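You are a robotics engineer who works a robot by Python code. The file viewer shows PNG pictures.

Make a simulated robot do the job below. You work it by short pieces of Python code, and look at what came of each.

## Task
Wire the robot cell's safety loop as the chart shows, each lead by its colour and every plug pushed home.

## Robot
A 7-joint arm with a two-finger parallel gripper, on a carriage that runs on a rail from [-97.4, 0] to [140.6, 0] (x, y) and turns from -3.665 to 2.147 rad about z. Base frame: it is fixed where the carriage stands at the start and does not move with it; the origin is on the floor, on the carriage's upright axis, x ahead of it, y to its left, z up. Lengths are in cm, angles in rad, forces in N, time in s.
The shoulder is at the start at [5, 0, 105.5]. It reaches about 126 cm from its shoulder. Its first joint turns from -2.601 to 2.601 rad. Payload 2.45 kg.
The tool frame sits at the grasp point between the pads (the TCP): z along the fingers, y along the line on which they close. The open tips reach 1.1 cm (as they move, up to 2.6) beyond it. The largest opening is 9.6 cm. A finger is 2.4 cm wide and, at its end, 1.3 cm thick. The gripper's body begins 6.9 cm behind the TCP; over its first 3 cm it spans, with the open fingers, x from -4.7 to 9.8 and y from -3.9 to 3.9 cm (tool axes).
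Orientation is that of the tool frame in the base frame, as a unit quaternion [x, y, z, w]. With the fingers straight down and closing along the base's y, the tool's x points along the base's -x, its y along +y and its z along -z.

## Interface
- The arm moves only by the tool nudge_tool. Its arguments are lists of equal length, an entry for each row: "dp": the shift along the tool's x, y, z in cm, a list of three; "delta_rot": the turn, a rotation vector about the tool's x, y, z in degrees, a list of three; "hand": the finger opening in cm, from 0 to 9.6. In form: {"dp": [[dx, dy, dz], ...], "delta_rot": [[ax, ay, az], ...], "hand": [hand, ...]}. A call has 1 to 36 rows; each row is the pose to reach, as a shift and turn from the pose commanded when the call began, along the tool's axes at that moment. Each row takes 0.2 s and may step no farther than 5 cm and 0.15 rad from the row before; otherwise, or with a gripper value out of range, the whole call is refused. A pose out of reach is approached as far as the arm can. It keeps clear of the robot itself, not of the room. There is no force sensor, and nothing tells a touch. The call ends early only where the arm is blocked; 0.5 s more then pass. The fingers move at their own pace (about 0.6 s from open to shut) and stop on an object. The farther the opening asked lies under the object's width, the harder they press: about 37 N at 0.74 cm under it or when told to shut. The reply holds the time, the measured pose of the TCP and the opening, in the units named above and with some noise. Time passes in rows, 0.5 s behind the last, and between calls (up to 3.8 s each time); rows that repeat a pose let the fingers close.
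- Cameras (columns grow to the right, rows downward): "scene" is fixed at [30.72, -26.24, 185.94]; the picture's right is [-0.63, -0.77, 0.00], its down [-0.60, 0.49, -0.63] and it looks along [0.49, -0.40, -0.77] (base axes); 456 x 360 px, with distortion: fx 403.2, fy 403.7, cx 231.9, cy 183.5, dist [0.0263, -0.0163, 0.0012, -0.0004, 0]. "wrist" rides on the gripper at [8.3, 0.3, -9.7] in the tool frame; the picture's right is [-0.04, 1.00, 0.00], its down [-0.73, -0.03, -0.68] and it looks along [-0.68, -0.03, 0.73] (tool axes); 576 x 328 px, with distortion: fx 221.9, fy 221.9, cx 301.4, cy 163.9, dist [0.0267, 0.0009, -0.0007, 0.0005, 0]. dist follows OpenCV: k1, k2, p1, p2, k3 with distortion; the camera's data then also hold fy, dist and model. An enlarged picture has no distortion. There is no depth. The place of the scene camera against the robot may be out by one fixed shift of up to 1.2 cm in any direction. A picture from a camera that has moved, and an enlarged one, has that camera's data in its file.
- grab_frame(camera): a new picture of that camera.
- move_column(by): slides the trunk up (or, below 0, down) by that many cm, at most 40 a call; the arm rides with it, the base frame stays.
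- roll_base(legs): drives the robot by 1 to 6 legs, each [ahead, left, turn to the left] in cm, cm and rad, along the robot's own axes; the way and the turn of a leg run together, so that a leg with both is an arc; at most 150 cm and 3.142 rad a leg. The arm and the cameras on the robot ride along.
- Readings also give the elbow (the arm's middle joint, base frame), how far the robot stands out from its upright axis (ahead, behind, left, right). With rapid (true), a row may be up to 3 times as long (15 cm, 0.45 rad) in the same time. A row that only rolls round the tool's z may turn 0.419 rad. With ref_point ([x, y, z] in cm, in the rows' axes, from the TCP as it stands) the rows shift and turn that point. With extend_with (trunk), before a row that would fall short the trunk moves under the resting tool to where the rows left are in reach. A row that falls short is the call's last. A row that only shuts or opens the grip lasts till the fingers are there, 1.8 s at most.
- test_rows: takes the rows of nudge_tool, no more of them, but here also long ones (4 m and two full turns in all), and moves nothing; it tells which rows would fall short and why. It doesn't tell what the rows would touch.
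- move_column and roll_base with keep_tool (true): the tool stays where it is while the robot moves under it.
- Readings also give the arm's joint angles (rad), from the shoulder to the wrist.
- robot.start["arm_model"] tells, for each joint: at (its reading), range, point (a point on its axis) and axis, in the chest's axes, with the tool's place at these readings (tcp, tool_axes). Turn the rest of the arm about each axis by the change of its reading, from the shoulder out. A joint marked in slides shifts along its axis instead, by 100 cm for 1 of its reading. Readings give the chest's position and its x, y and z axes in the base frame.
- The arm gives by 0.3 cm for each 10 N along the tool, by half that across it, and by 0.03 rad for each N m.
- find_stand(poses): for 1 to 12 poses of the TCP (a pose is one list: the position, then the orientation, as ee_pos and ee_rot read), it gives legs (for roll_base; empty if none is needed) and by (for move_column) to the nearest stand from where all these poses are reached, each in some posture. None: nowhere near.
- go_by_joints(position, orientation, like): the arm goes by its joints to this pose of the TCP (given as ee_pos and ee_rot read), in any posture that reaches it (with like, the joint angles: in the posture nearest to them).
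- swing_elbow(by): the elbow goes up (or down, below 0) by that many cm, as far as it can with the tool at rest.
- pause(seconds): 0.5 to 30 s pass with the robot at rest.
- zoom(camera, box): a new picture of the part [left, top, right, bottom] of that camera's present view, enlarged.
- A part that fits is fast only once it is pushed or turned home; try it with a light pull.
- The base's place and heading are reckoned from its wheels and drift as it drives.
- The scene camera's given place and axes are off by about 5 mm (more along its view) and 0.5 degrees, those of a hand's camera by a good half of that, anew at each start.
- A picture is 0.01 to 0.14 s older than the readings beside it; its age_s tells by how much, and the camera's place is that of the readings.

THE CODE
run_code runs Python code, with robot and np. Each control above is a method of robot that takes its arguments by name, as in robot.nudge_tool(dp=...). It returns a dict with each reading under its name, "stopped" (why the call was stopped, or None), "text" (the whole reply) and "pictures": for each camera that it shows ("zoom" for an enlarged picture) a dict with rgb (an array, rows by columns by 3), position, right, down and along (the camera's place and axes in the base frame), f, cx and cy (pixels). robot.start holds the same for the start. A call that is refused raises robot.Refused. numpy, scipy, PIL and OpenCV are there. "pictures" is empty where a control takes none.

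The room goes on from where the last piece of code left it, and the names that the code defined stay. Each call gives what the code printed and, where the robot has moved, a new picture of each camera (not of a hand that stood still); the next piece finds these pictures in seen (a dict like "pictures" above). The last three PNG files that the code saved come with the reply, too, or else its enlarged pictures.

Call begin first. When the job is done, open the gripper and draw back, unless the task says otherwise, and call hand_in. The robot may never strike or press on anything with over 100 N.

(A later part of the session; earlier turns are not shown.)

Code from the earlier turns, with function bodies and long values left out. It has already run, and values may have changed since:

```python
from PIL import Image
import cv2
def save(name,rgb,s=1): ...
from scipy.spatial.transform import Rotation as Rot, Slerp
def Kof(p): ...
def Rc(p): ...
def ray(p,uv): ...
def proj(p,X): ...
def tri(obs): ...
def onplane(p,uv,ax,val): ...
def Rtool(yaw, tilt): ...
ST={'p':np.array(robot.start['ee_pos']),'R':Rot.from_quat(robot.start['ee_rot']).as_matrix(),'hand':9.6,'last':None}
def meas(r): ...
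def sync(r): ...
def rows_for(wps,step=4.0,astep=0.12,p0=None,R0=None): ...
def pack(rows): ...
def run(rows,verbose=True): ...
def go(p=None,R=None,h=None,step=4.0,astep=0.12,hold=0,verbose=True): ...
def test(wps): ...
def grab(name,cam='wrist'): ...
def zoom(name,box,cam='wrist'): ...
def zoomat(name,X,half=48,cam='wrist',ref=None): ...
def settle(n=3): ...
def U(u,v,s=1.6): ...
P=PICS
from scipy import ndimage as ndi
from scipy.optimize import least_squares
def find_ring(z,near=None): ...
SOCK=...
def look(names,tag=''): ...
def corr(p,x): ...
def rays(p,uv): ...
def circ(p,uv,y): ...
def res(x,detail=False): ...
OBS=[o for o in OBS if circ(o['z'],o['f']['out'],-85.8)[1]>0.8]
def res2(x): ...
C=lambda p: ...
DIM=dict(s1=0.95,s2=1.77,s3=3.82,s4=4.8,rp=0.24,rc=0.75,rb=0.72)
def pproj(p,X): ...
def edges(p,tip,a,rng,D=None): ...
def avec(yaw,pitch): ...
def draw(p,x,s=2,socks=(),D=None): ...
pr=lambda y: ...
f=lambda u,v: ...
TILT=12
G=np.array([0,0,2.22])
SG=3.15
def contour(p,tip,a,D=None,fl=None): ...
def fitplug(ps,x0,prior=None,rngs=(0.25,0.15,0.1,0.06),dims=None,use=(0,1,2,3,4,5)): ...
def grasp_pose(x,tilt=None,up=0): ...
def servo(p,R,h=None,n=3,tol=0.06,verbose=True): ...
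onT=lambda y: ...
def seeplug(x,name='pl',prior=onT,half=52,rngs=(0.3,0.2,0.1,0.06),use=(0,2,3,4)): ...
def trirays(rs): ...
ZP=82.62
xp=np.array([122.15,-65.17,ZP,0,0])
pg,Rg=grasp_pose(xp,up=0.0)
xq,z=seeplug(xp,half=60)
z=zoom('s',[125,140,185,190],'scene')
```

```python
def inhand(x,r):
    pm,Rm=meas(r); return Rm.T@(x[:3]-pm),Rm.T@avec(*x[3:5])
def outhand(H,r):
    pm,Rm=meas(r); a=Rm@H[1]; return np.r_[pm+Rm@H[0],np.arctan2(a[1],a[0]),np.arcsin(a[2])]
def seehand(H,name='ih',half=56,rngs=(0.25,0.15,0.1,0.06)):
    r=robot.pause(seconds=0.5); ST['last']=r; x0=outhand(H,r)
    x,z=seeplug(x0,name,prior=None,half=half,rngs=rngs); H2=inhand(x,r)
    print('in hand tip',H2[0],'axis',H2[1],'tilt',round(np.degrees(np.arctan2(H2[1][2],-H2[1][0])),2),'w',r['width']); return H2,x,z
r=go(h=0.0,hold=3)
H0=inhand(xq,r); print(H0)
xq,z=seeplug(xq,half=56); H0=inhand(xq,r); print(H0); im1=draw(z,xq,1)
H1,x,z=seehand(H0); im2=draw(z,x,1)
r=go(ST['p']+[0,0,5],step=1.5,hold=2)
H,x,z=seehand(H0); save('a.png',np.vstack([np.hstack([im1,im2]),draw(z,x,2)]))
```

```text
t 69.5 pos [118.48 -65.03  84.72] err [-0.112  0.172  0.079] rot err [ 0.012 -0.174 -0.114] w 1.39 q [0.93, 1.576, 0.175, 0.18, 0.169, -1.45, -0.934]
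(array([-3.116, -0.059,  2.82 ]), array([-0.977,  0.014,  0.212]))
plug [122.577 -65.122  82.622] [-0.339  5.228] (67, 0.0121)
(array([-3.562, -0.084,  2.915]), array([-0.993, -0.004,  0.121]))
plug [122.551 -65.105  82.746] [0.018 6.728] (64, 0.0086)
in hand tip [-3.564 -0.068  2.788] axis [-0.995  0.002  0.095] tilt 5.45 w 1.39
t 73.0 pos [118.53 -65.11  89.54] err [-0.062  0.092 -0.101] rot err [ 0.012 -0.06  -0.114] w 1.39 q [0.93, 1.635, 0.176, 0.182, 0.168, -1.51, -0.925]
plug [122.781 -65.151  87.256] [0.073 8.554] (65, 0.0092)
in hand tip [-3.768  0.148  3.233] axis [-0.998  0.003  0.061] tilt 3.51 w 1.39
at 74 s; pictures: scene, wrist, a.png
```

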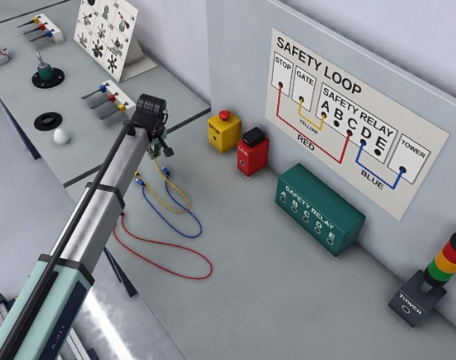

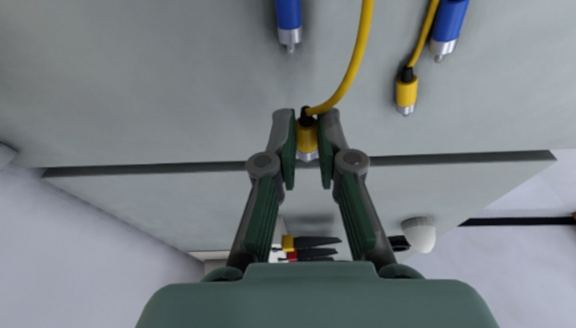

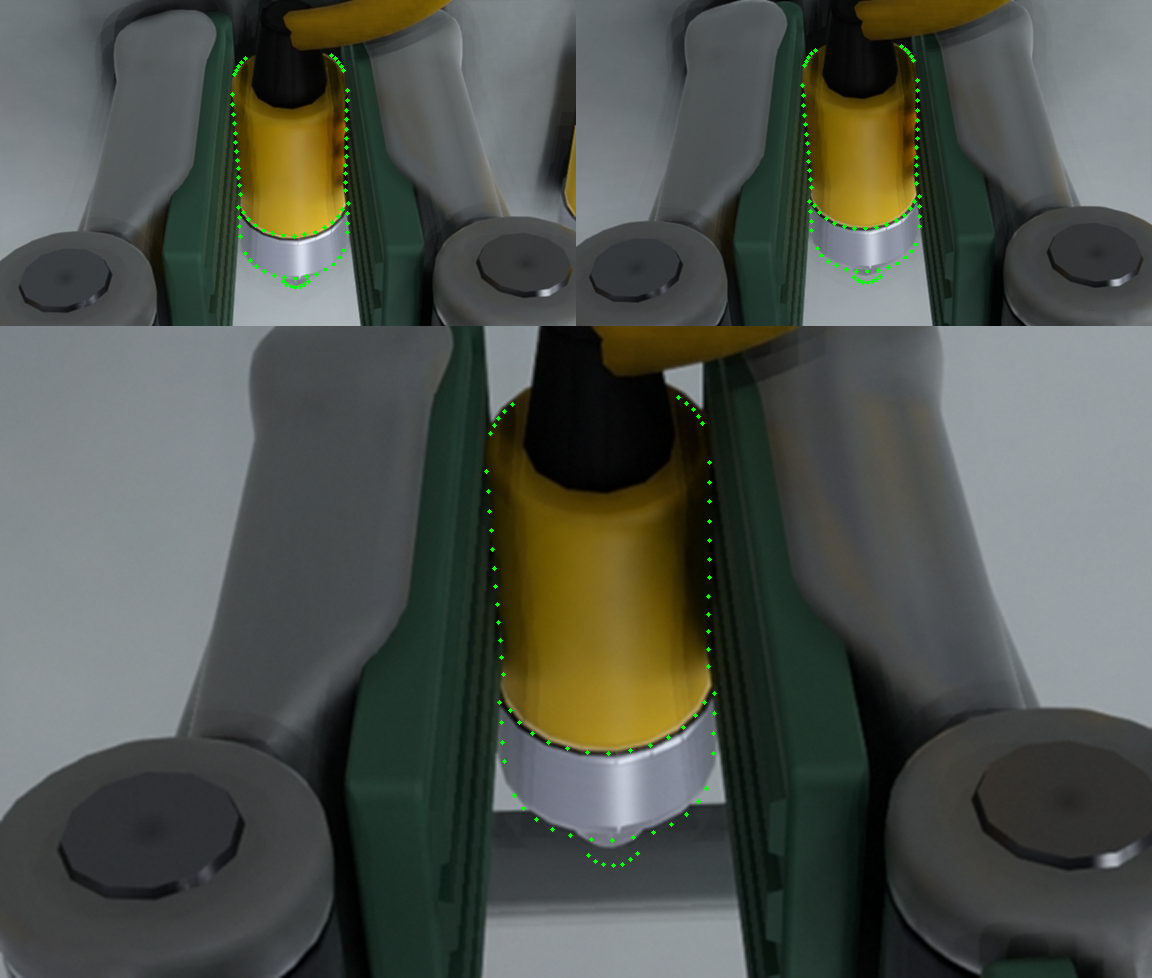

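```python
import os,glob
fs=sorted(glob.glob('*zoom*'),key=os.path.getmtime); print(fs[-14:])
im=Image.open([f for f in fs if f.endswith('png')][-5]); print(im.size,im.info)
for k in('pl','ih'): print({a:b for a,b in P[k].items() if a not in('rgb','sm')})
print(ST['last']['text'])
```

```text
[]
Traceback (most recent call last):
  File "code21", line 4, in <module>
    im=Image.open([f for f in fs if f.endswith('png')][-5]); print(im.size,im.info)
                  ~~~~~~~~~~~~~~~~~~~~~~~~~~~~~~~~~~~~^^^^
IndexError: list index out of range
at 74 s; pictures: none, as the robot has not moved
```

```python
for k in('pl','ih'): print({a:b for a,b in P[k].items() if a not in('rgb','sm')})
print(ST['last']['text'])
def canon(p,f=2200,c=(250,420),size=(500,520)):
    M=np.array([[f/p['f'],0,c[0]-p['cx']*f/p['f']],[0,f/p['f'],c[1]-(p['cy'])*f/p['f']+60]])
    return cv2.warpAffine(p['rgb'].astype(np.uint8),M,size,flags=cv2.INTER_CUBIC)
zf=zoom('ihf',[256,100,356,172]); print({a:b for a,b in zf.items() if a not in('rgb','sm')})
save('a.png',np.hstack([canon(P['pl']),canon(P['ih']),canon(zf)]))
```

```text
{'position': array([108.47, -64.8 ,  92.63]), 'right': array([0.043, 0.999, 0.009]), 'down': array([ 0.574, -0.032,  0.819]), 'along': array([ 0.818, -0.03 , -0.574]), 'f': 1134.1, 'cx': 264.8, 'cy': 295.2, 'age_s': 0.03}
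{'position': array([108.4 , -64.88,  97.34]), 'right': array([0.041, 0.999, 0.01 ]), 'down': array([ 0.576, -0.032,  0.817]), 'along': array([ 0.817, -0.028, -0.576]), 'f': 1132.6, 'cx': 274.8, 'cy': 269.4, 'age_s': 0.049}
t: 73.6
ee_pos: [118.42, -65.29, 89.63]
ee_rot: [0.001, 0.994, 0.0, 0.105]
width: 1.39
joint angles: [0.932, 1.635, 0.176, 0.182, 0.168, -1.51, -0.925]
elbow: [107.98, -57.26, 109.93]
trunk travel left (down, up): [-56.0, 15.0]
robot x, y, heading: [60.2, 0.08, 0.001]
stands out: [101.5, 178.6, 26.3, 70.6]
chest position: [60.09, -0.05, 105.49]
chest axes: [[1.0, 0.003, 0.0], [-0.003, 1.0, 0.0], [0.0, 0.0, 1.0]]
{'position': array([108.4 , -64.88,  97.34]), 'right': array([0.041, 0.999, 0.01 ]), 'down': array([ 0.576, -0.032,  0.817]), 'along': array([ 0.817, -0.028, -0.576]), 'f': 1008.8, 'cx': 267.1, 'cy': 289.5, 'age_s': 0.049}
at 74 s; pictures: a.png
```

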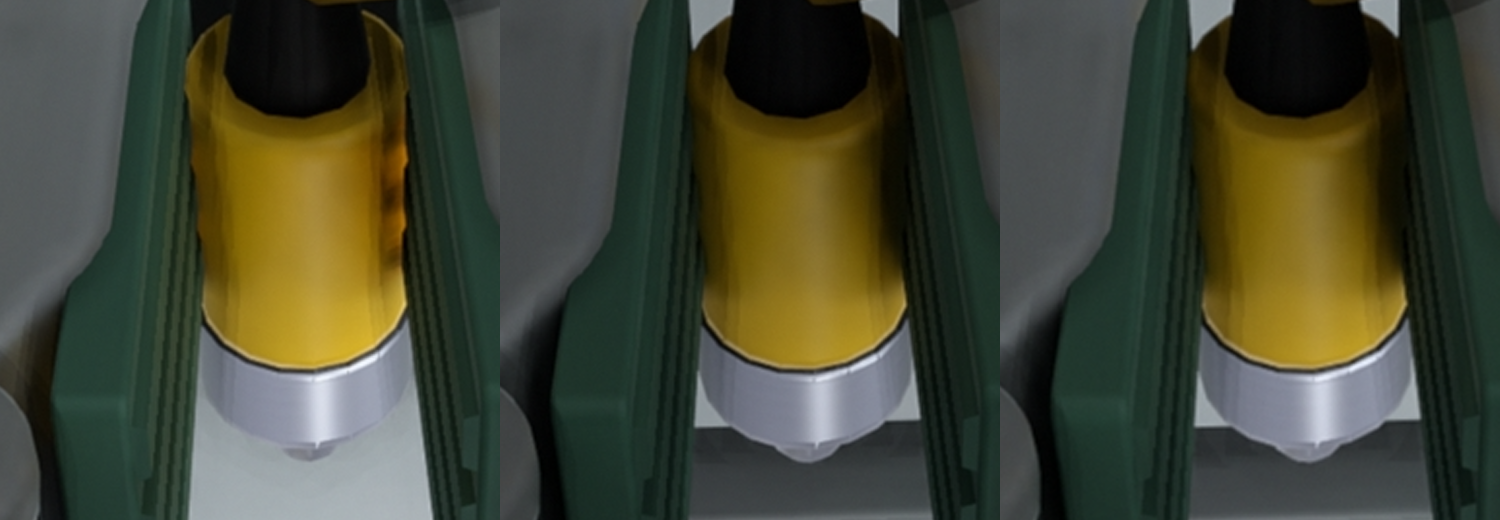

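```python
seenv={}
for o in OBS: seenv[o['tag']]=o
ct=np.array([o['r'][1].T@(o['z']['position']-o['r'][0]) for o in seenv.values()]); print(ct.mean(0),ct.std(0))
RT=Rot.from_matrix([o['r'][1].T@Rc(C(o['z'])) for o in seenv.values()]); RCT=RT.mean().as_matrix(); print(np.degrees((RT*RT.mean().inv()).as_rotvec()).std(0))
PCT=np.array([o['r'][1].T@(C(o['z'])['position']-o['r'][0]) for o in seenv.values()]).mean(0); print(PCT,RCT)
def toolcam(z):
    q={k:v for k,v in z.items()}; q['position']=PCT.copy(); q['right'],q['down'],q['along']=RCT.T; return q
def toolpose(zc):
    R=Rc(zc)@RCT.T; return zc['position']-R@PCT,R
def fitfix(p,x0,free,use,rngs=(0.2,0.1,0.06)):
    x=np.array(x0,float)
    for rng in rngs:
        E,n,ok,L=edges(p,x[:3],avec(*x[3:5]),rng); fl=-((p['position']-x[:3])@avec(*x[3:5])); k=ok&np.isin(L,use); px=p['f']/np.linalg.norm(p['position']-x[:3])
        def f(v):
            y=x.copy();y[free]=v; X,_,_=contour(p,y[:3],avec(*y[3:5]),None,fl)
            return (((pproj(p,X)-E)*n).sum(1)/px/0.012)[k]
        s=least_squares(f,x[free],loss='soft_l1' if rng>0.12 else 'cauchy'); x[free]=s.x
    fitfix.info=(len(s.fun),round(float(np.median(np.abs(s.fun))*0.012),4))
    return x
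zc=C(P['pl'])
x=fitfix(zc,[122.15,-65.1,ZP,0,0],[0,1],(1,2,3)); print(x,fitfix.info)
x2=fitfix(zc,[122.15,-65.1,ZP,0,0],[0,1,2],(0,1,2,3,4)); print(x2,fitfix.info)
tp,tR=toolpose(zc); print(tp,Rot.from_matrix(tR@Rtool(0,12).T).as_rotvec()*57.3)
print(tR.T@(x[:3]-tp),tR.T@(x2[:3]-tp))
save('a.png',np.vstack([draw(zc,x,2),draw(zc,x2,2)]))
```

```text
[ 8.281  0.276 -9.732] [0.092 0.087 0.092]
[0.097 0.084 0.086]
[ 7.856  0.031 -9.383] [[-0.044 -0.732 -0.68 ]
 [ 0.999 -0.033 -0.029]
 [-0.001 -0.681  0.732]]
[122.385 -65.126  82.62    0.      0.   ] (34, 0.0146)
[122.317 -65.117  82.67    0.      0.   ] (68, 0.0193)
[118.613 -65.102  84.859] [ 0.036 -0.15  -0.175]
[-3.216 -0.014  2.983] [-3.16  -0.004  2.92 ]
at 74 s; pictures: a.png
```

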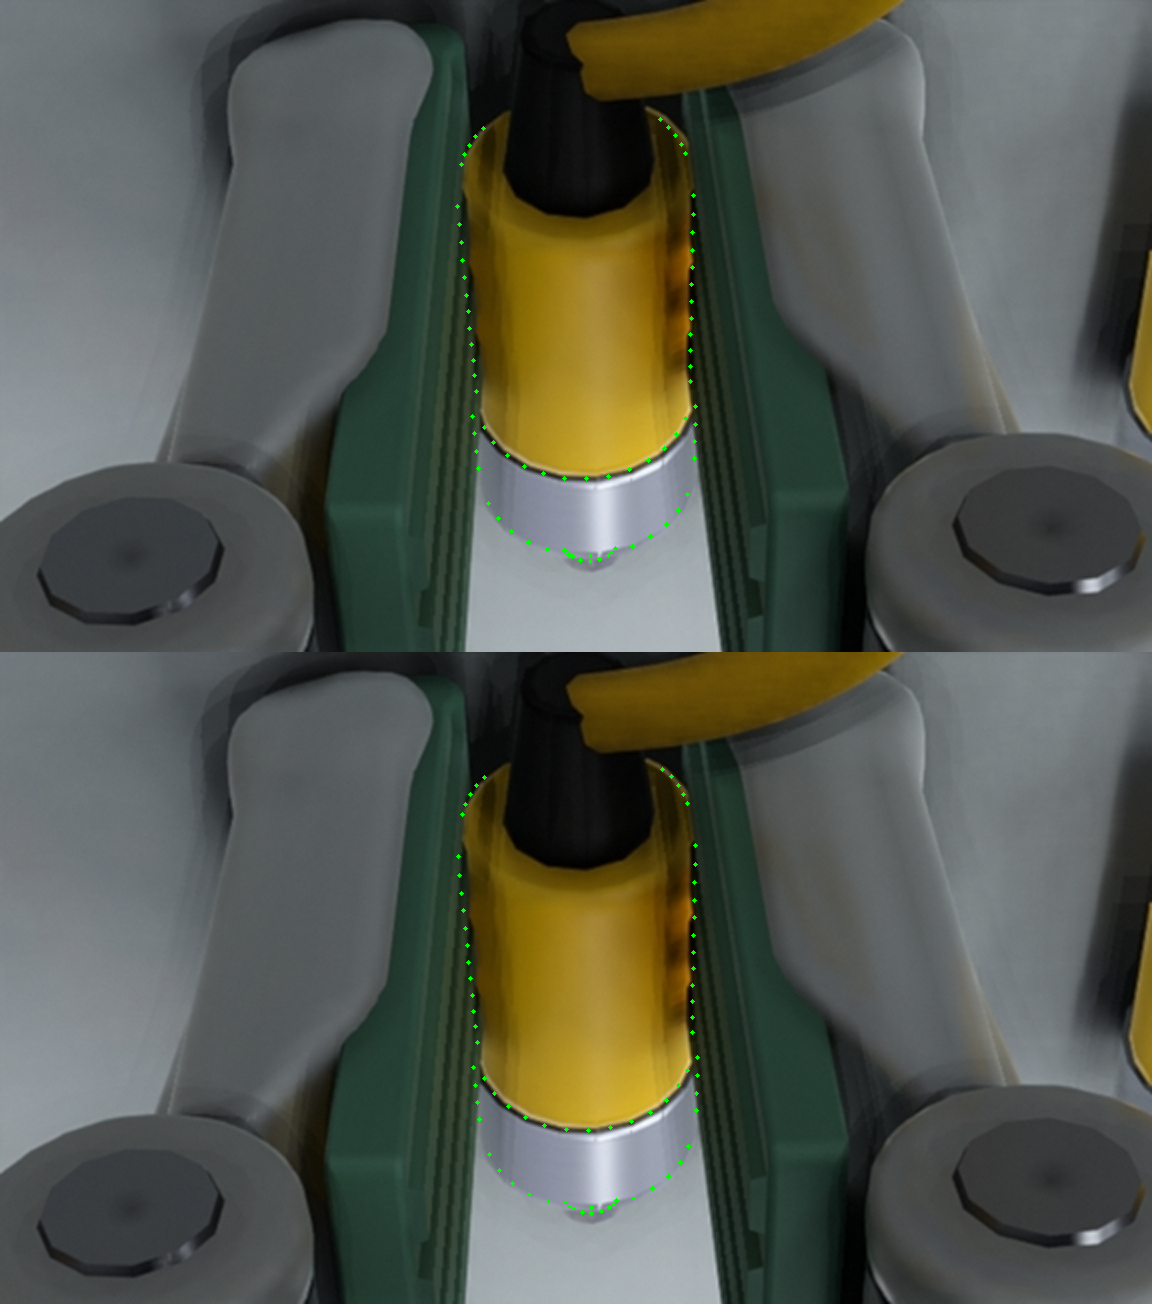

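```python
HT=np.array([-3.17,-0.01,2.91]); RI=Rtool(-90,12)
def fitring(z,S0,rngs=(0.35,0.2,0.1),mask=None,fixy=False):
    S=np.array(S0,float); g=cv2.GaussianBlur(z['rgb'].astype(np.float32).min(2),(0,0),0.8)
    t=np.linspace(0,2*np.pi,72,endpoint=False); dirs=np.c_[np.cos(t),0*t,np.sin(t)]
    for rng in rngs:
        E=[];RR=[]
        for r_,sg in((0.804,1),(1.109,-1)):
            s=np.linspace(r_-rng,r_+rng,61)
            for d in dirs:
                uv=pproj(z,S+s[:,None]*d)
                if uv.min()<1 or uv[:,0].max()>g.shape[1]-2 or uv[:,1].max()>g.shape[0]-2: continue
                if mask is not None and mask(uv[30]): continue
                v=ndi.map_coordinates(g,[uv[:,1],uv[:,0]],order=1); dv=sg*np.gradient(v); j=np.argmax(dv)
                if not 1<j<59 or dv[j]/(s[1]-s[0])<250: continue
                w=np.maximum(dv-0.5*dv[j],0); w[np.abs(s-s[j])>0.08]=0
                E.append((uv*w[:,None]).sum(0)/w.sum());RR.append(r_)
        E=np.array(E);RR=np.array(RR);o,d=rays(z,E)
        def f(S):
            X=o+d*((S[1]-o[1])/d[:,1])[:,None]
            return np.r_[(np.linalg.norm(X-S,axis=1)-RR)/0.01,[(S[1]-S0[1])/(0.02 if fixy else 0.5)]*(30 if fixy else 1)]
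        s=least_squares(f,S,loss='cauchy'); S=s.x
    fitring.info=(int((np.abs(s.fun[:len(RR)])<2).sum()),len(RR)); fitring.E=E
    return S
def drawpts(im,z,X,s,col,r=2):
    for u,v in pproj(z,np.atleast_2d(X)): cv2.circle(im,(int(round((u+.5)*s-.5)),int(round((v+.5)*s-.5))),r,col,-1)
def seesock(k,box=(258,118,354,214),name='ss',**kw):
    z=C(zoom(name,box)); tp,tR=toolpose(z); tip=tp+tR@HT
    S=fitring(z,SOCK[k],**kw); d=S-tip
    print(k,'S',S,'dS',S-SOCK[k],fitring.info,'socket - tip',d,'tool-cmd',tp-ST['p'])
    im=draw(z,None,2,[S]); drawpts(im,z,tip+np.outer(np.arange(0,4,0.5),[0,-1,0]),2,(255,0,0)); drawpts(im,z,[S],2,(0,255,255)); 
    return d,im,z
def tip_to(T,R=None,**kw):
    R=RI if R is None else R
    return go(np.array(T)-R@HT,R,**kw)
go(ST['p']+[0,0,3],step=2)
tip_to(SOCK['GATE']+[6,8,3],step=2,astep=0.1)
tip_to(SOCK['GATE']+[0,3,0],step=2,hold=2)
d,im,z=seesock('GATE'); save('a.png',im)
z=zoomat('s',SOCK['GATE']+[0,3,0],38,'scene'); save('b.png',z['rgb'],2)
```

```text
t 74.5 pos [118.57 -65.11  92.55] err [-0.022  0.092 -0.091] rot err [ 0.012 -0.06  -0.114] w 1.39 q [0.93, 1.672, 0.176, 0.182, 0.168, -1.545, -0.918]
t 78.2 pos [103.51 -74.16  92.24] err [-0.132  0.031 -0.005] rot err [-0.179  0.     0.   ] w 1.39 q [1.072, 1.67, 0.168, 0.171, -0.099, -1.484, 0.501]
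t 79.7 pos [ 97.57 -79.17  89.23] err [-0.072  0.021 -0.015] rot err [-0.26  -0.064  0.17 ] w 1.39 q [1.164, 1.632, 0.175, 0.18, -0.082, -1.435, 0.41]
GATE S [ 97.594 -85.788  86.957] dS [-0.038  0.108 -0.101] (139, 144) socket - tip [ 0.024 -2.993 -0.13 ] tool-cmd [-0.078  0.104  0.023]
at 81 s; pictures: scene, wrist, a.png, b.png
```

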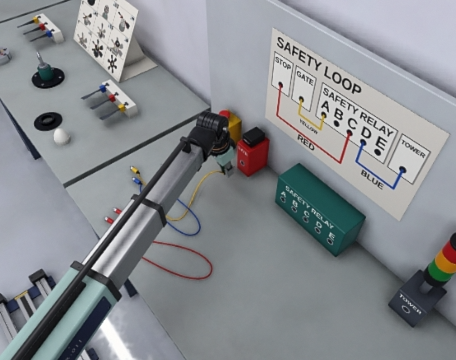

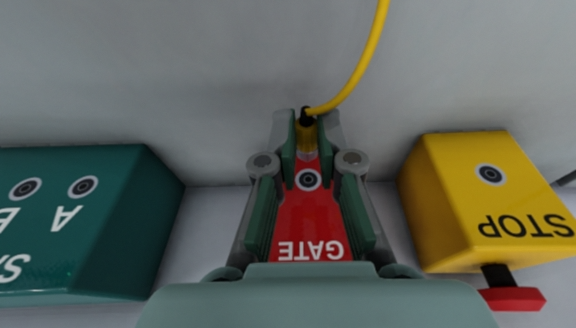

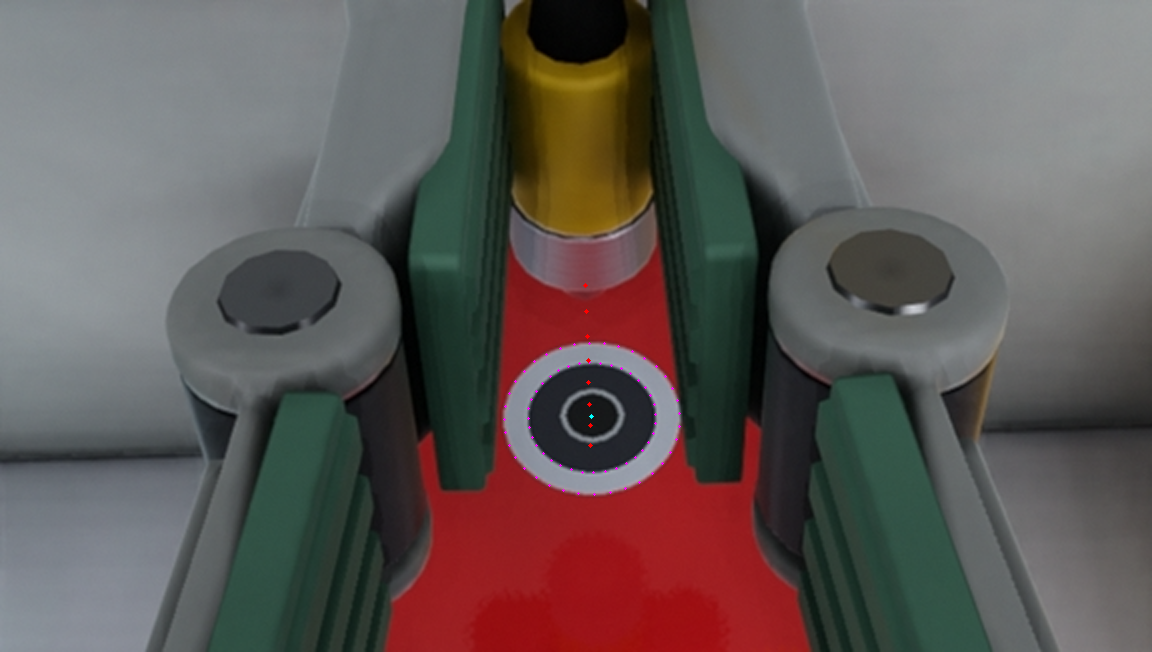

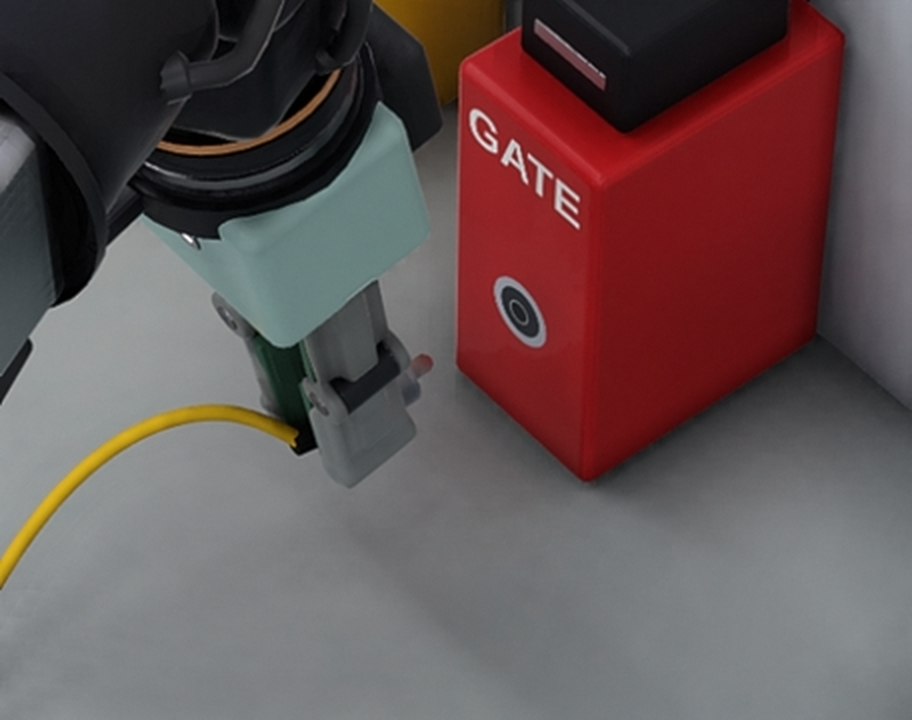

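```python
def scene_check(zs,zw,S,uv_sock,uv_tip,s=2):
    q=dict(zs); o,d=ray(zs,U(*uv_sock,s)); e=(S-o)-d*((S-o)@d); q['position']=o+e
    tp,tR=toolpose(zw); c=tp+tR@HT+np.array([0,0.22,0]); w=c-zw['position']
    X,er=trirays([ray(q,U(*uv_tip,s)),(zw['position'],w/np.linalg.norm(w))])
    print('scene shift',e,'tip ball tri - model',X-c,'resid',er[0]); return X-c
zw=C(P['ss']); S=fitring(zw,SOCK['GATE'])
scene_check(P['s'],zw,S,(519.5,311.5),(424,363))
save('c.png',P['s']['rgb'][120:220,170:290],8)
go(ST['p']+d+[0,1.0,0],step=1,hold=2)
d,im,z=seesock('GATE'); save('a.png',im)
z=zoomat('s',SOCK['GATE']+[0,2,0],38,'scene'); save('b.png',z['rgb'][120:240,150:302],6)
```

```text
scene shift [-0.298 -0.265 -0.043] tip ball tri - model [0.008 0.207 0.168] resid [ 0.008 -0.007  0.01 ]
t 85.3 pos [ 97.6  -81.12  89.15] err [-0.066  0.063  0.035] rot err [-0.26  -0.064  0.17 ] w 1.39 q [1.175, 1.63, 0.185, 0.188, -0.08, -1.433, 0.401]
GATE S [ 97.597 -85.965  87.016] dS [-0.035 -0.068 -0.041] (98, 112) socket - tip [-0.026 -1.084 -0.051] tool-cmd [-0.046  0.015  0.128]
at 86 s; pictures: scene, wrist, c.png, a.png, b.png
```

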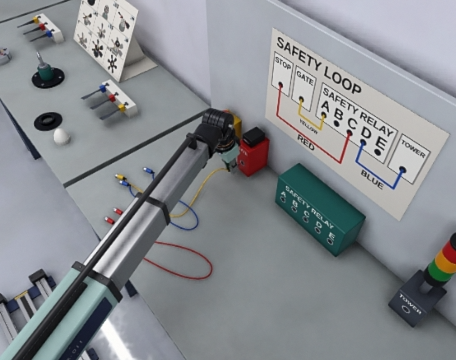

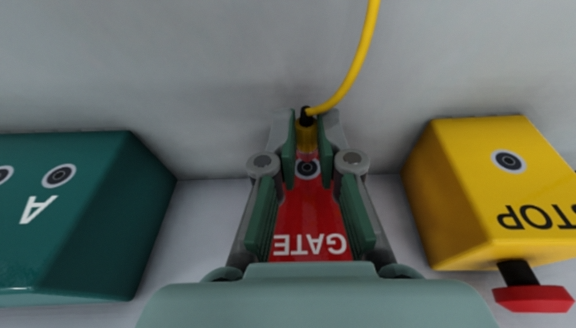

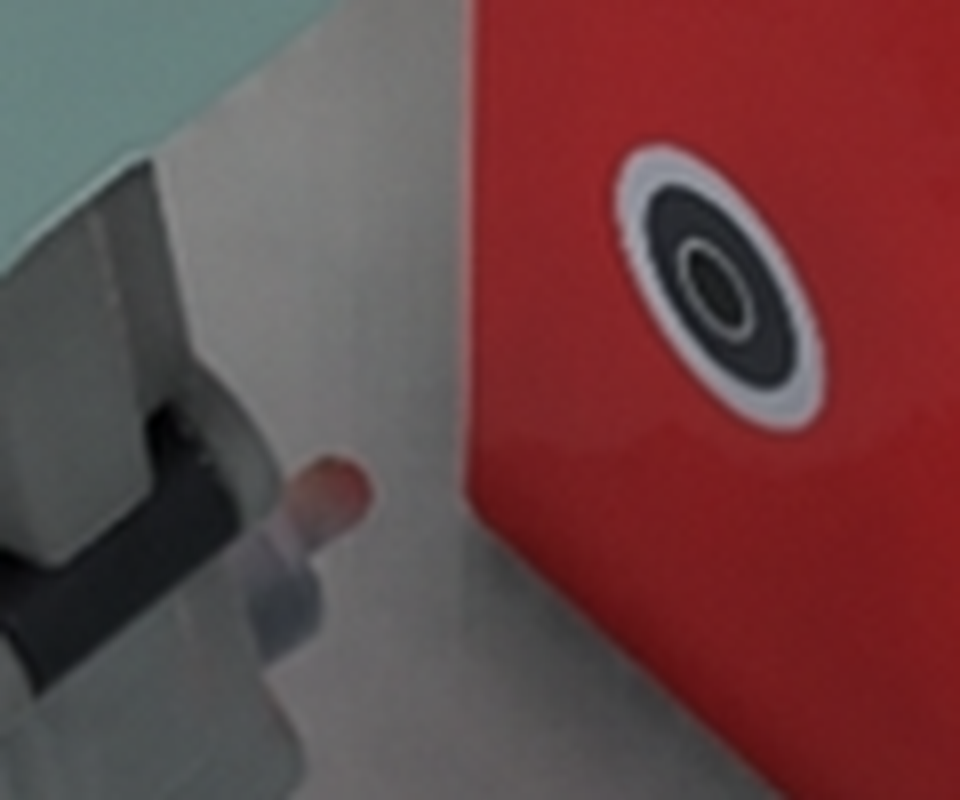

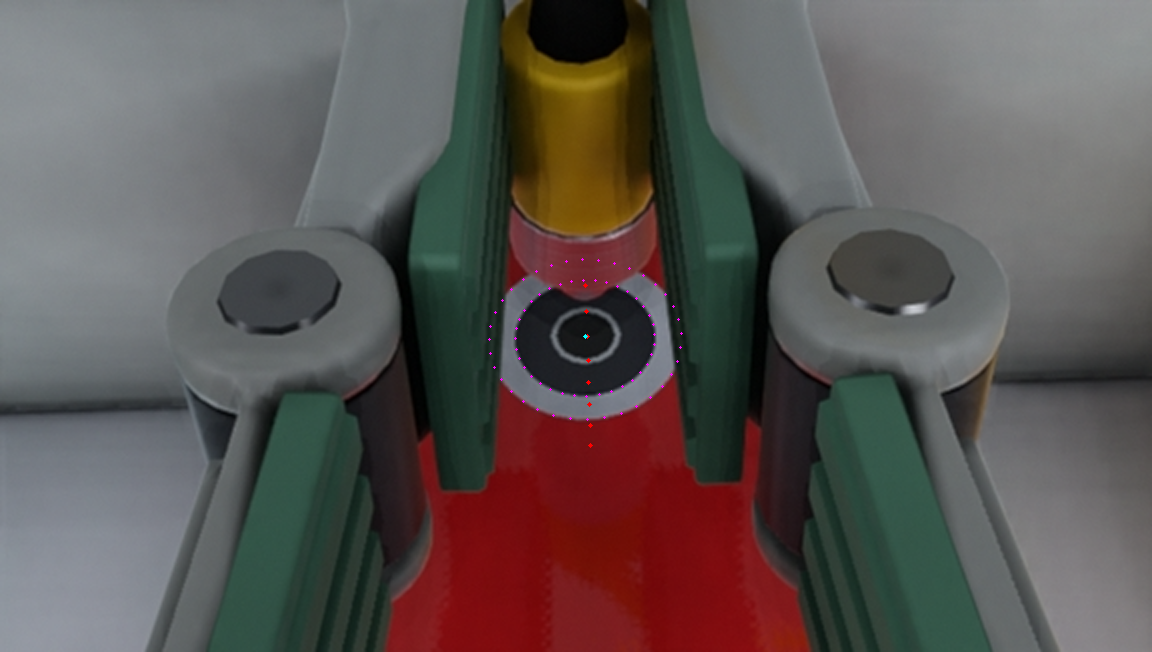

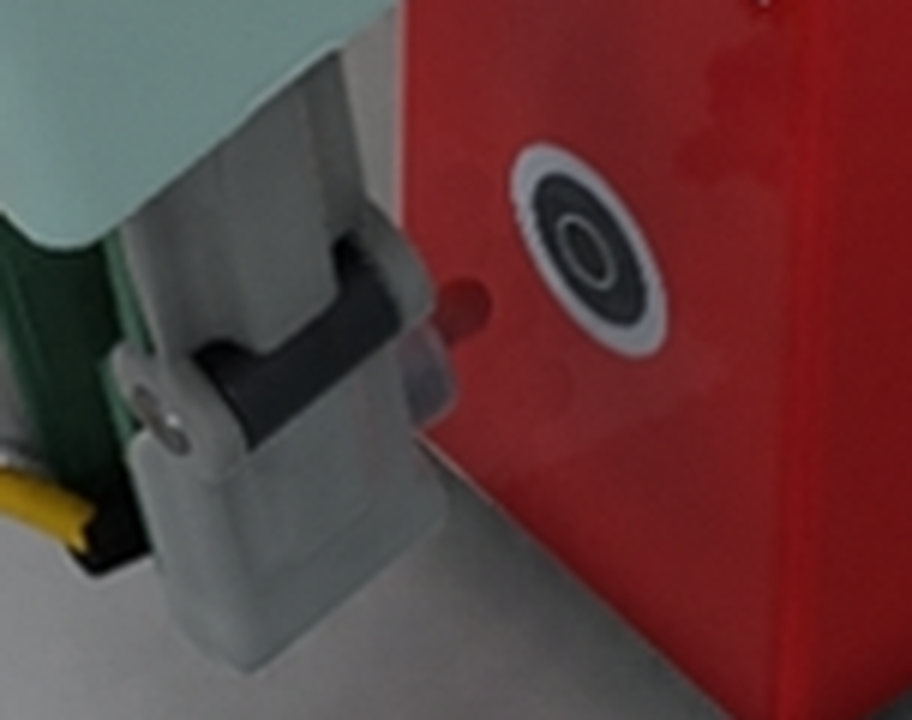

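```python
def cropuv(u,v,x0,y0,s): return (x0+(u+.5)/s-.5,y0+(v+.5)/s-.5)
def scene_check(zs,zw,S,uv_sock,uv_tip):
    q=dict(zs); o,d=ray(zs,uv_sock); e=(S-o)-d*((S-o)@d); q['position']=o+e
    tp,tR=toolpose(zw); c=tp+tR@HT+np.array([0,0.24,0]); w=c-zw['position']
    X,er=trirays([ray(q,uv_tip),(zw['position'],w/np.linalg.norm(w))])
    print('scene shift',e,'tip ball tri - model',X-c,'resid',er[0]); return X-c
zw=C(P['ss']); S=fitring(zw,SOCK['GATE'])
dd=scene_check(P['s'],zw,S,cropuv(589,250,150,120,6),cropuv(463,308,150,120,6))
```

```text
scene shift [-0.307 -0.407  0.036] tip ball tri - model [0.011 0.157 0.136] resid [ 0.011 -0.01   0.013]
at 86 s; pictures: none, as the robot has not moved
```

```python
HT=HT+RI.T@np.array([0.01,0.16,0.135]); print(HT)
d,im,z=seesock('GATE')
go(ST['p']+d+[0,0.3,0],step=0.5,hold=2)
d,im,z=seesock('GATE'); ims=[im[100:500,380:780]]
zs=zoomat('s',SOCK['GATE']+[0,2,0],38,'scene'); ss=[cv2.resize(zs['rgb'][130:210,200:280],(400,400),interpolation=cv2.INTER_CUBIC)]
go(ST['p']+[d[0]*0.7,-0.6,d[2]*0.7],step=0.3,hold=2)
d,im,z=seesock('GATE'); ims.append(im[100:500,380:780])
zs=zoomat('s',SOCK['GATE']+[0,2,0],38,'scene'); ss.append(cv2.resize(zs['rgb'][130:210,200:280],(400,400),interpolation=cv2.INTER_CUBIC))
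save('a.png',np.vstack([np.hstack(ims),np.hstack(ss)]))
```

```text
[-3.042  0.     2.745]
GATE S [ 97.582 -85.961  87.019] dS [-0.049 -0.064 -0.039] (100, 113) socket - tip [-0.063 -1.238 -0.196] tool-cmd [-0.031  0.013  0.141]
t 87.9 pos [ 97.52 -82.08  88.94] err [-0.083  0.042  0.022] rot err [-0.26  -0.064  0.17 ] w 1.39 q [1.178, 1.627, 0.188, 0.194, -0.08, -1.429, 0.396]
GATE S [ 97.4   -85.922  86.901] dS [-0.232 -0.026 -0.157] (77, 100) socket - tip [ 0.03  -0.273  0.046] tool-cmd [-0.252  0.026 -0.026]
t 89.4 pos [ 97.59 -82.61  89.04] err [-0.034  0.112  0.089] rot err [-0.099 -0.208  0.348] w 1.39 q [1.182, 1.627, 0.19, 0.195, -0.077, -1.429, 0.393]
GATE S [ 97.708 -85.749  86.929] dS [ 0.076  0.148 -0.129] (69, 79) socket - tip [-0.025  0.149  0.039] tool-cmd [ 0.085  0.371 -0.011]
at 90 s; pictures: scene, wrist, a.png
```

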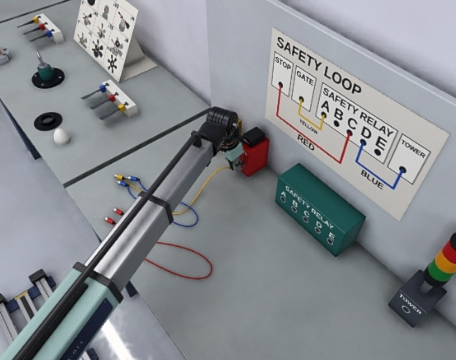

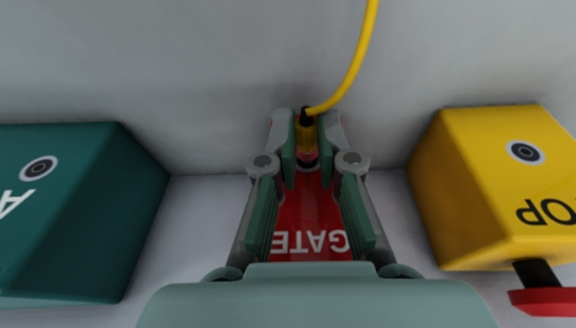

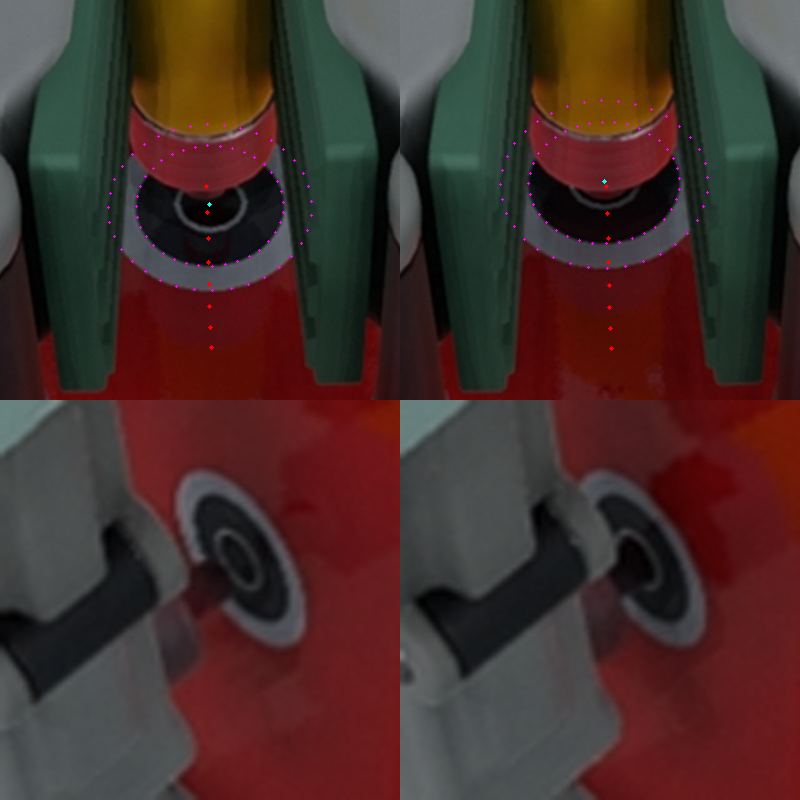

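```python
def snap(k,**kw):
    d,im,z=seesock(k,**kw); zs=zoomat('s',SOCK[k]+[0,2,0],38,'scene'); u,v=proj(zs,SOCK[k]+[0.3,0.35,0]).astype(int)
    u=int(np.clip(u,50,zs['rgb'].shape[1]-41));v=int(np.clip(v,40,zs['rgb'].shape[0]-51))
    return d,np.vstack([im[100:500,400:780],cv2.resize(zs['rgb'][v-40:v+50,u-50:u+40],(380,380),interpolation=cv2.INTER_CUBIC)])
ims=[]; cmd=0.33
for i in range(3):
    go(ST['p']+[0,-0.3,0],step=0.3,hold=2); cmd+=0.3
    d,im=snap('GATE'); ims.append(im); print('cmd depth',cmd,'seen',d[1])
    if cmd-d[1]>0.5: break
save('a.png',np.hstack(ims))
```

```text
t 90.4 pos [ 97.57 -82.75  89.01] err [-0.054  0.272  0.059] rot err [ 0.143 -0.289  0.356] w 1.39 q [1.183, 1.627, 0.192, 0.197, -0.075, -1.433, 0.391]
GATE S [ 97.648 -85.81   87.047] dS [ 0.016  0.087 -0.011] (65, 75) socket - tip [-0.025  0.335  0.027] tool-cmd [0.023 0.415 0.134]
cmd depth 0.63 seen 0.3346654419157886
t 91.6 pos [ 97.6  -82.96  89.07] err [-0.024  0.362  0.119] rot err [ 0.393 -0.216  0.267] w 1.39 q [1.183, 1.627, 0.194, 0.197, -0.073, -1.438, 0.389]
GATE S [ 97.591 -85.945  86.896] dS [-0.04  -0.048 -0.161] (65, 69) socket - tip [-0.024  0.451  0.015] tool-cmd [-0.033  0.457  0.006]
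cmd depth 0.9299999999999999 seen 0.45149177142344854
t 92.8 pos [ 97.57 -83.17  89.04] err [-0.054  0.452  0.089] rot err [ 0.393 -0.216  0.267] w 1.39 q [1.185, 1.627, 0.195, 0.199, -0.073, -1.436, 0.387]
GATE S [ 97.63  -86.021  86.869] dS [-0.001 -0.125 -0.188] (51, 58) socket - tip [-0.025  0.779  0.007] tool-cmd [ 0.007  0.353 -0.011]
cmd depth 1.23 seen 0.7786446638909723
at 93 s; pictures: scene, wrist, a.png
```

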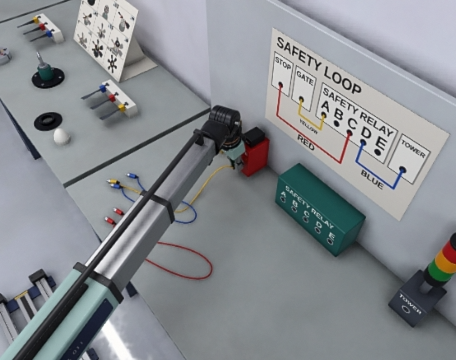

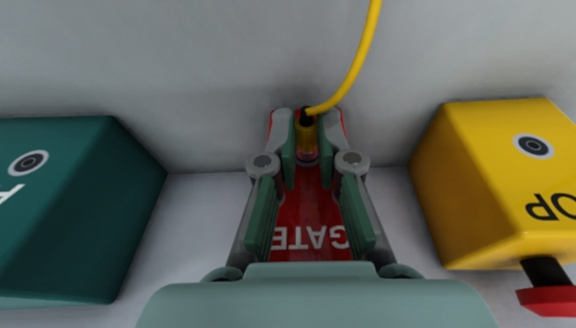

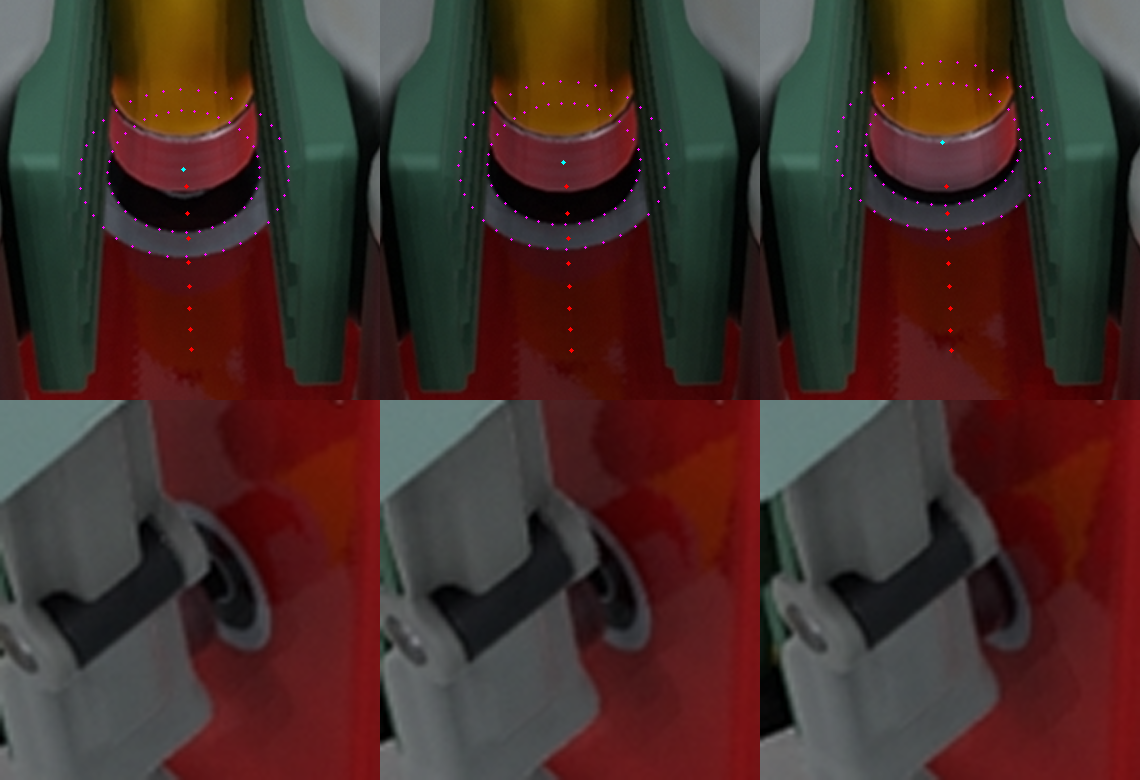

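```python
ims=[]; last=d[1]
for i in range(3):
    go(ST['p']+[0,-0.2,0],step=0.3,hold=2); cmd+=0.2
    d,im=snap('GATE'); ims.append(im); print('cmd depth',cmd,'seen',d[1])
    if cmd-d[1]>0.7: break
save('a.png',np.hstack(ims))
```

```text
t 97.8 pos [ 97.6  -83.3   88.99] err [-0.024  0.522  0.039] rot err [ 0.393 -0.216  0.267] w 1.39 q [1.185, 1.627, 0.195, 0.201, -0.073, -1.436, 0.389]
GATE S [ 97.493 -85.925  86.83 ] dS [-0.138 -0.028 -0.227] (54, 64) socket - tip [-0.023  0.895  0.011] tool-cmd [-0.127  0.53  -0.051]
cmd depth 1.43 seen 0.8954235993187467
t 98.7 pos [ 97.61 -83.32  89.01] err [-0.014  0.702  0.059] rot err [ 0.724 -0.064  0.17 ] w 1.39 q [1.185, 1.627, 0.195, 0.201, -0.073, -1.443, 0.387]
GATE S [ 97.606 -85.835  86.891] dS [-0.026  0.061 -0.167] (49, 61) socket - tip [-0.022  0.985  0.072] tool-cmd [-0.007  0.718 -0.03 ]
cmd depth 1.63 seen 0.984664880065651
t 99.8 pos [ 97.6  -83.35  89.03] err [-0.024  0.872  0.079] rot err [ 0.966 -0.144  0.178] w 1.39 q [1.187, 1.627, 0.197, 0.202, -0.07, -1.449, 0.386]
GATE S [ 97.691 -85.839  86.941] dS [ 0.059  0.058 -0.116] (51, 59) socket - tip [-0.025  0.877 -0.014] tool-cmd [0.069 1.011 0.125]
cmd depth 1.8299999999999998 seen 0.8766185030730469
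at 100 s; pictures: scene, wrist, a.png
```

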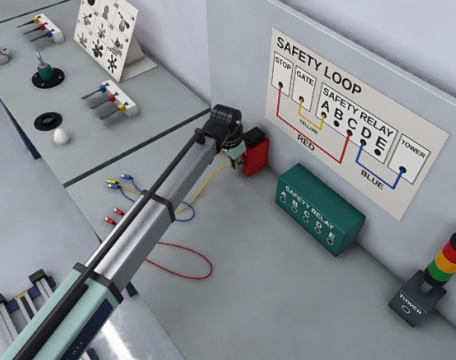

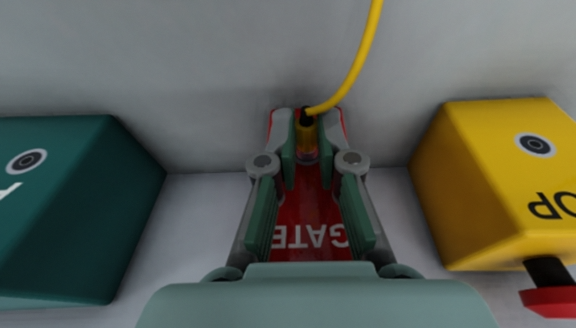

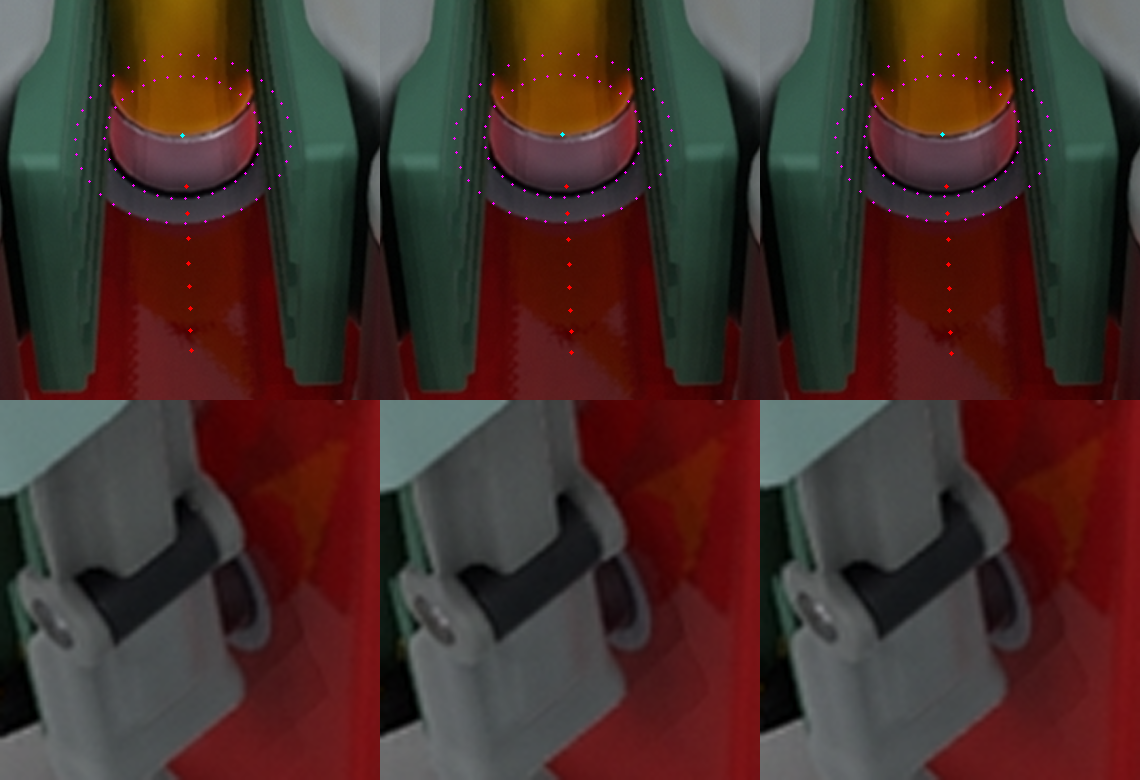

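```python
ims=[]
go(ST['p']+[0,cmd-0.62,0],step=0.3,hold=2); cmd=0.62
d,im=snap('GATE'); ims.append(im)
go(ST['p']+[0,cmd-1.6,0],step=0.3,hold=2); cmd=1.6
d,im=snap('GATE'); ims.append(im)
go(ST['p']+[0,cmd-0.98,0],step=0.3,hold=1); cmd=0.98
go(h=2.6,hold=3)
d,im=snap('GATE'); ims.append(im)
save('a.png',np.hstack(ims))
```

```text
t 102.2 pos [ 97.61 -83.28  88.95] err [-0.014 -0.268 -0.001] rot err [-0.582 -0.242  0.025] w 1.39 q [1.182, 1.625, 0.194, 0.197, -0.082, -1.421, 0.396]
GATE S [ 97.541 -85.917  87.069] dS [-0.09  -0.021  0.012] (50, 62) socket - tip [-0.02   1.041  0.075] tool-cmd [-0.073 -0.383  0.064]
t 103.9 pos [ 97.61 -83.35  89.02] err [-0.014  0.642  0.069] rot err [ 0.804  0.    -0.   ] w 1.39 q [1.185, 1.627, 0.197, 0.201, -0.073, -1.445, 0.391]
GATE S [ 97.59  -85.984  87.068] dS [-0.042 -0.088  0.011] (51, 59) socket - tip [-0.018  0.984  0.039] tool-cmd [-0.02   0.542  0.179]
t 105.2 pos [ 97.61 -83.33  89.  ] err [-0.014  0.042  0.049] rot err [ 0.143 -0.161  0.017] w 1.39 q [1.183, 1.627, 0.195, 0.199, -0.077, -1.436, 0.393]
t 106.4 pos [ 97.55 -83.44  89.02] err [-0.074 -0.068  0.069] rot err [-0.171  0.331  0.047] w 2.56 q [1.183, 1.627, 0.195, 0.199, -0.086, -1.431, 0.393]
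GATE S [ 97.645 -85.751  86.965] dS [ 0.013  0.145 -0.093] (97, 106) socket - tip [0.028 1.115 0.05 ] tool-cmd [-0.005  0.054  0.01 ]
at 106 s; pictures: scene, wrist, a.png
```

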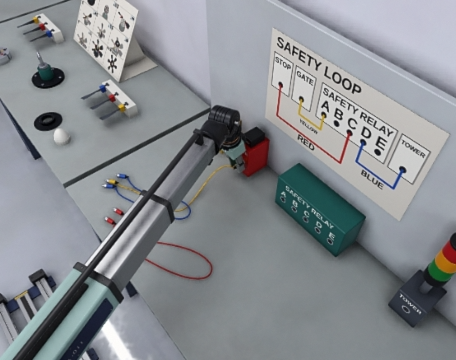

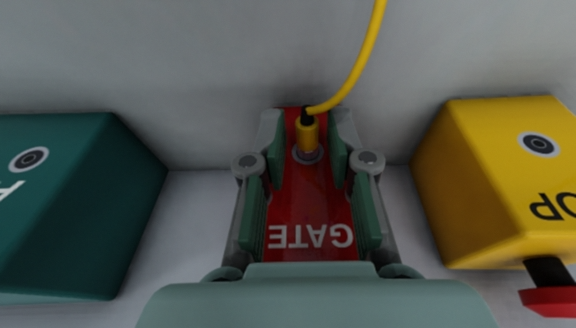

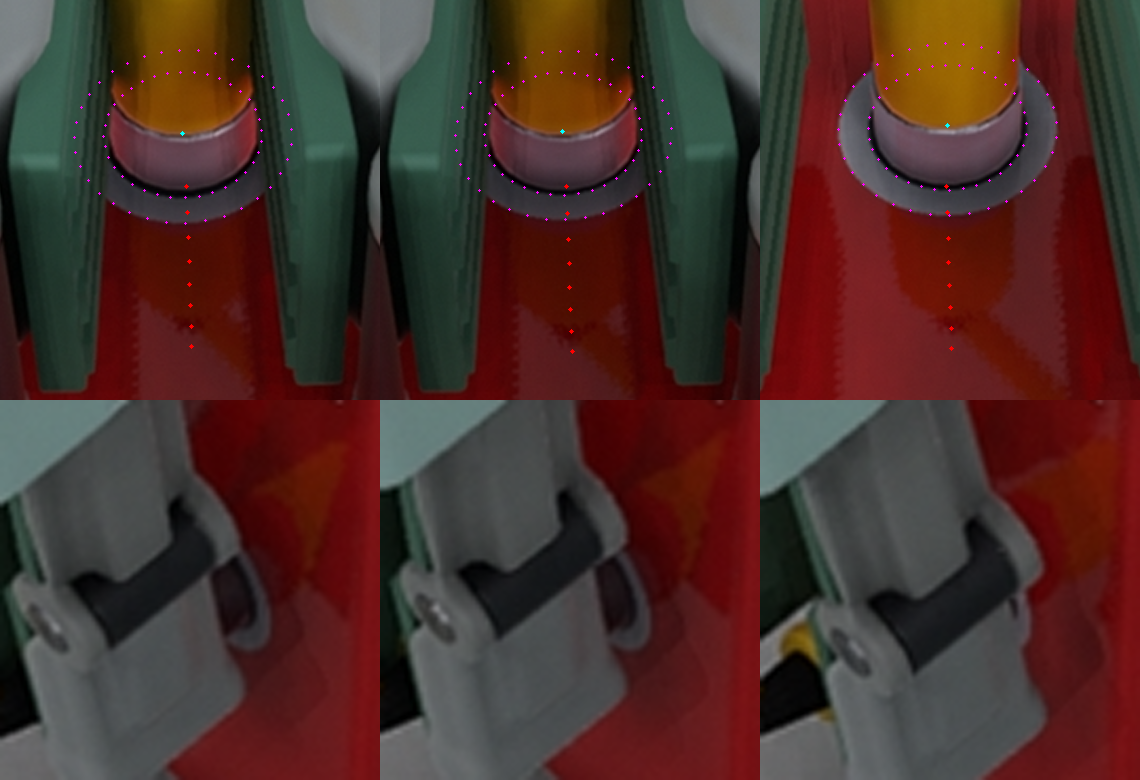

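```python
go(ST['p']+[0,0.5,5],step=1.5)
go([92,-70,100],step=3,hold=1)
z=zoomat('s',SOCK['GATE']+[0,2,0],38,'scene'); save('a.png',z['rgb'],2)
go([80,-62,102],Rtool(0,0),hold=1)
z=zoom('s2',[90,140,260,290],'scene'); save('b.png',z['rgb'],2.5)
```

```text
t 107.8 pos [ 97.64 -82.83  94.04] err [0.016 0.042 0.089] rot err [-0.171  0.331  0.047] w 2.56 q [1.18, 1.684, 0.194, 0.199, -0.086, -1.491, 0.391]
t 109.4 pos [ 91.96 -70.   100.21] err [-0.04  0.    0.21] rot err [-0.34   0.178  0.144] w 2.56 q [1.182, 1.791, 0.131, 0.134, -0.084, -1.592, 0.38]
t 112.6 pos [ 79.91 -62.   102.03] err [-0.09  0.    0.03] rot err [-0.344  0.115 -0.   ] w 2.56 q [1.34, 1.85, 0.099, 0.103, -0.002, -1.845, -1.339]
at 113 s; pictures: scene, wrist, a.png, b.png
```

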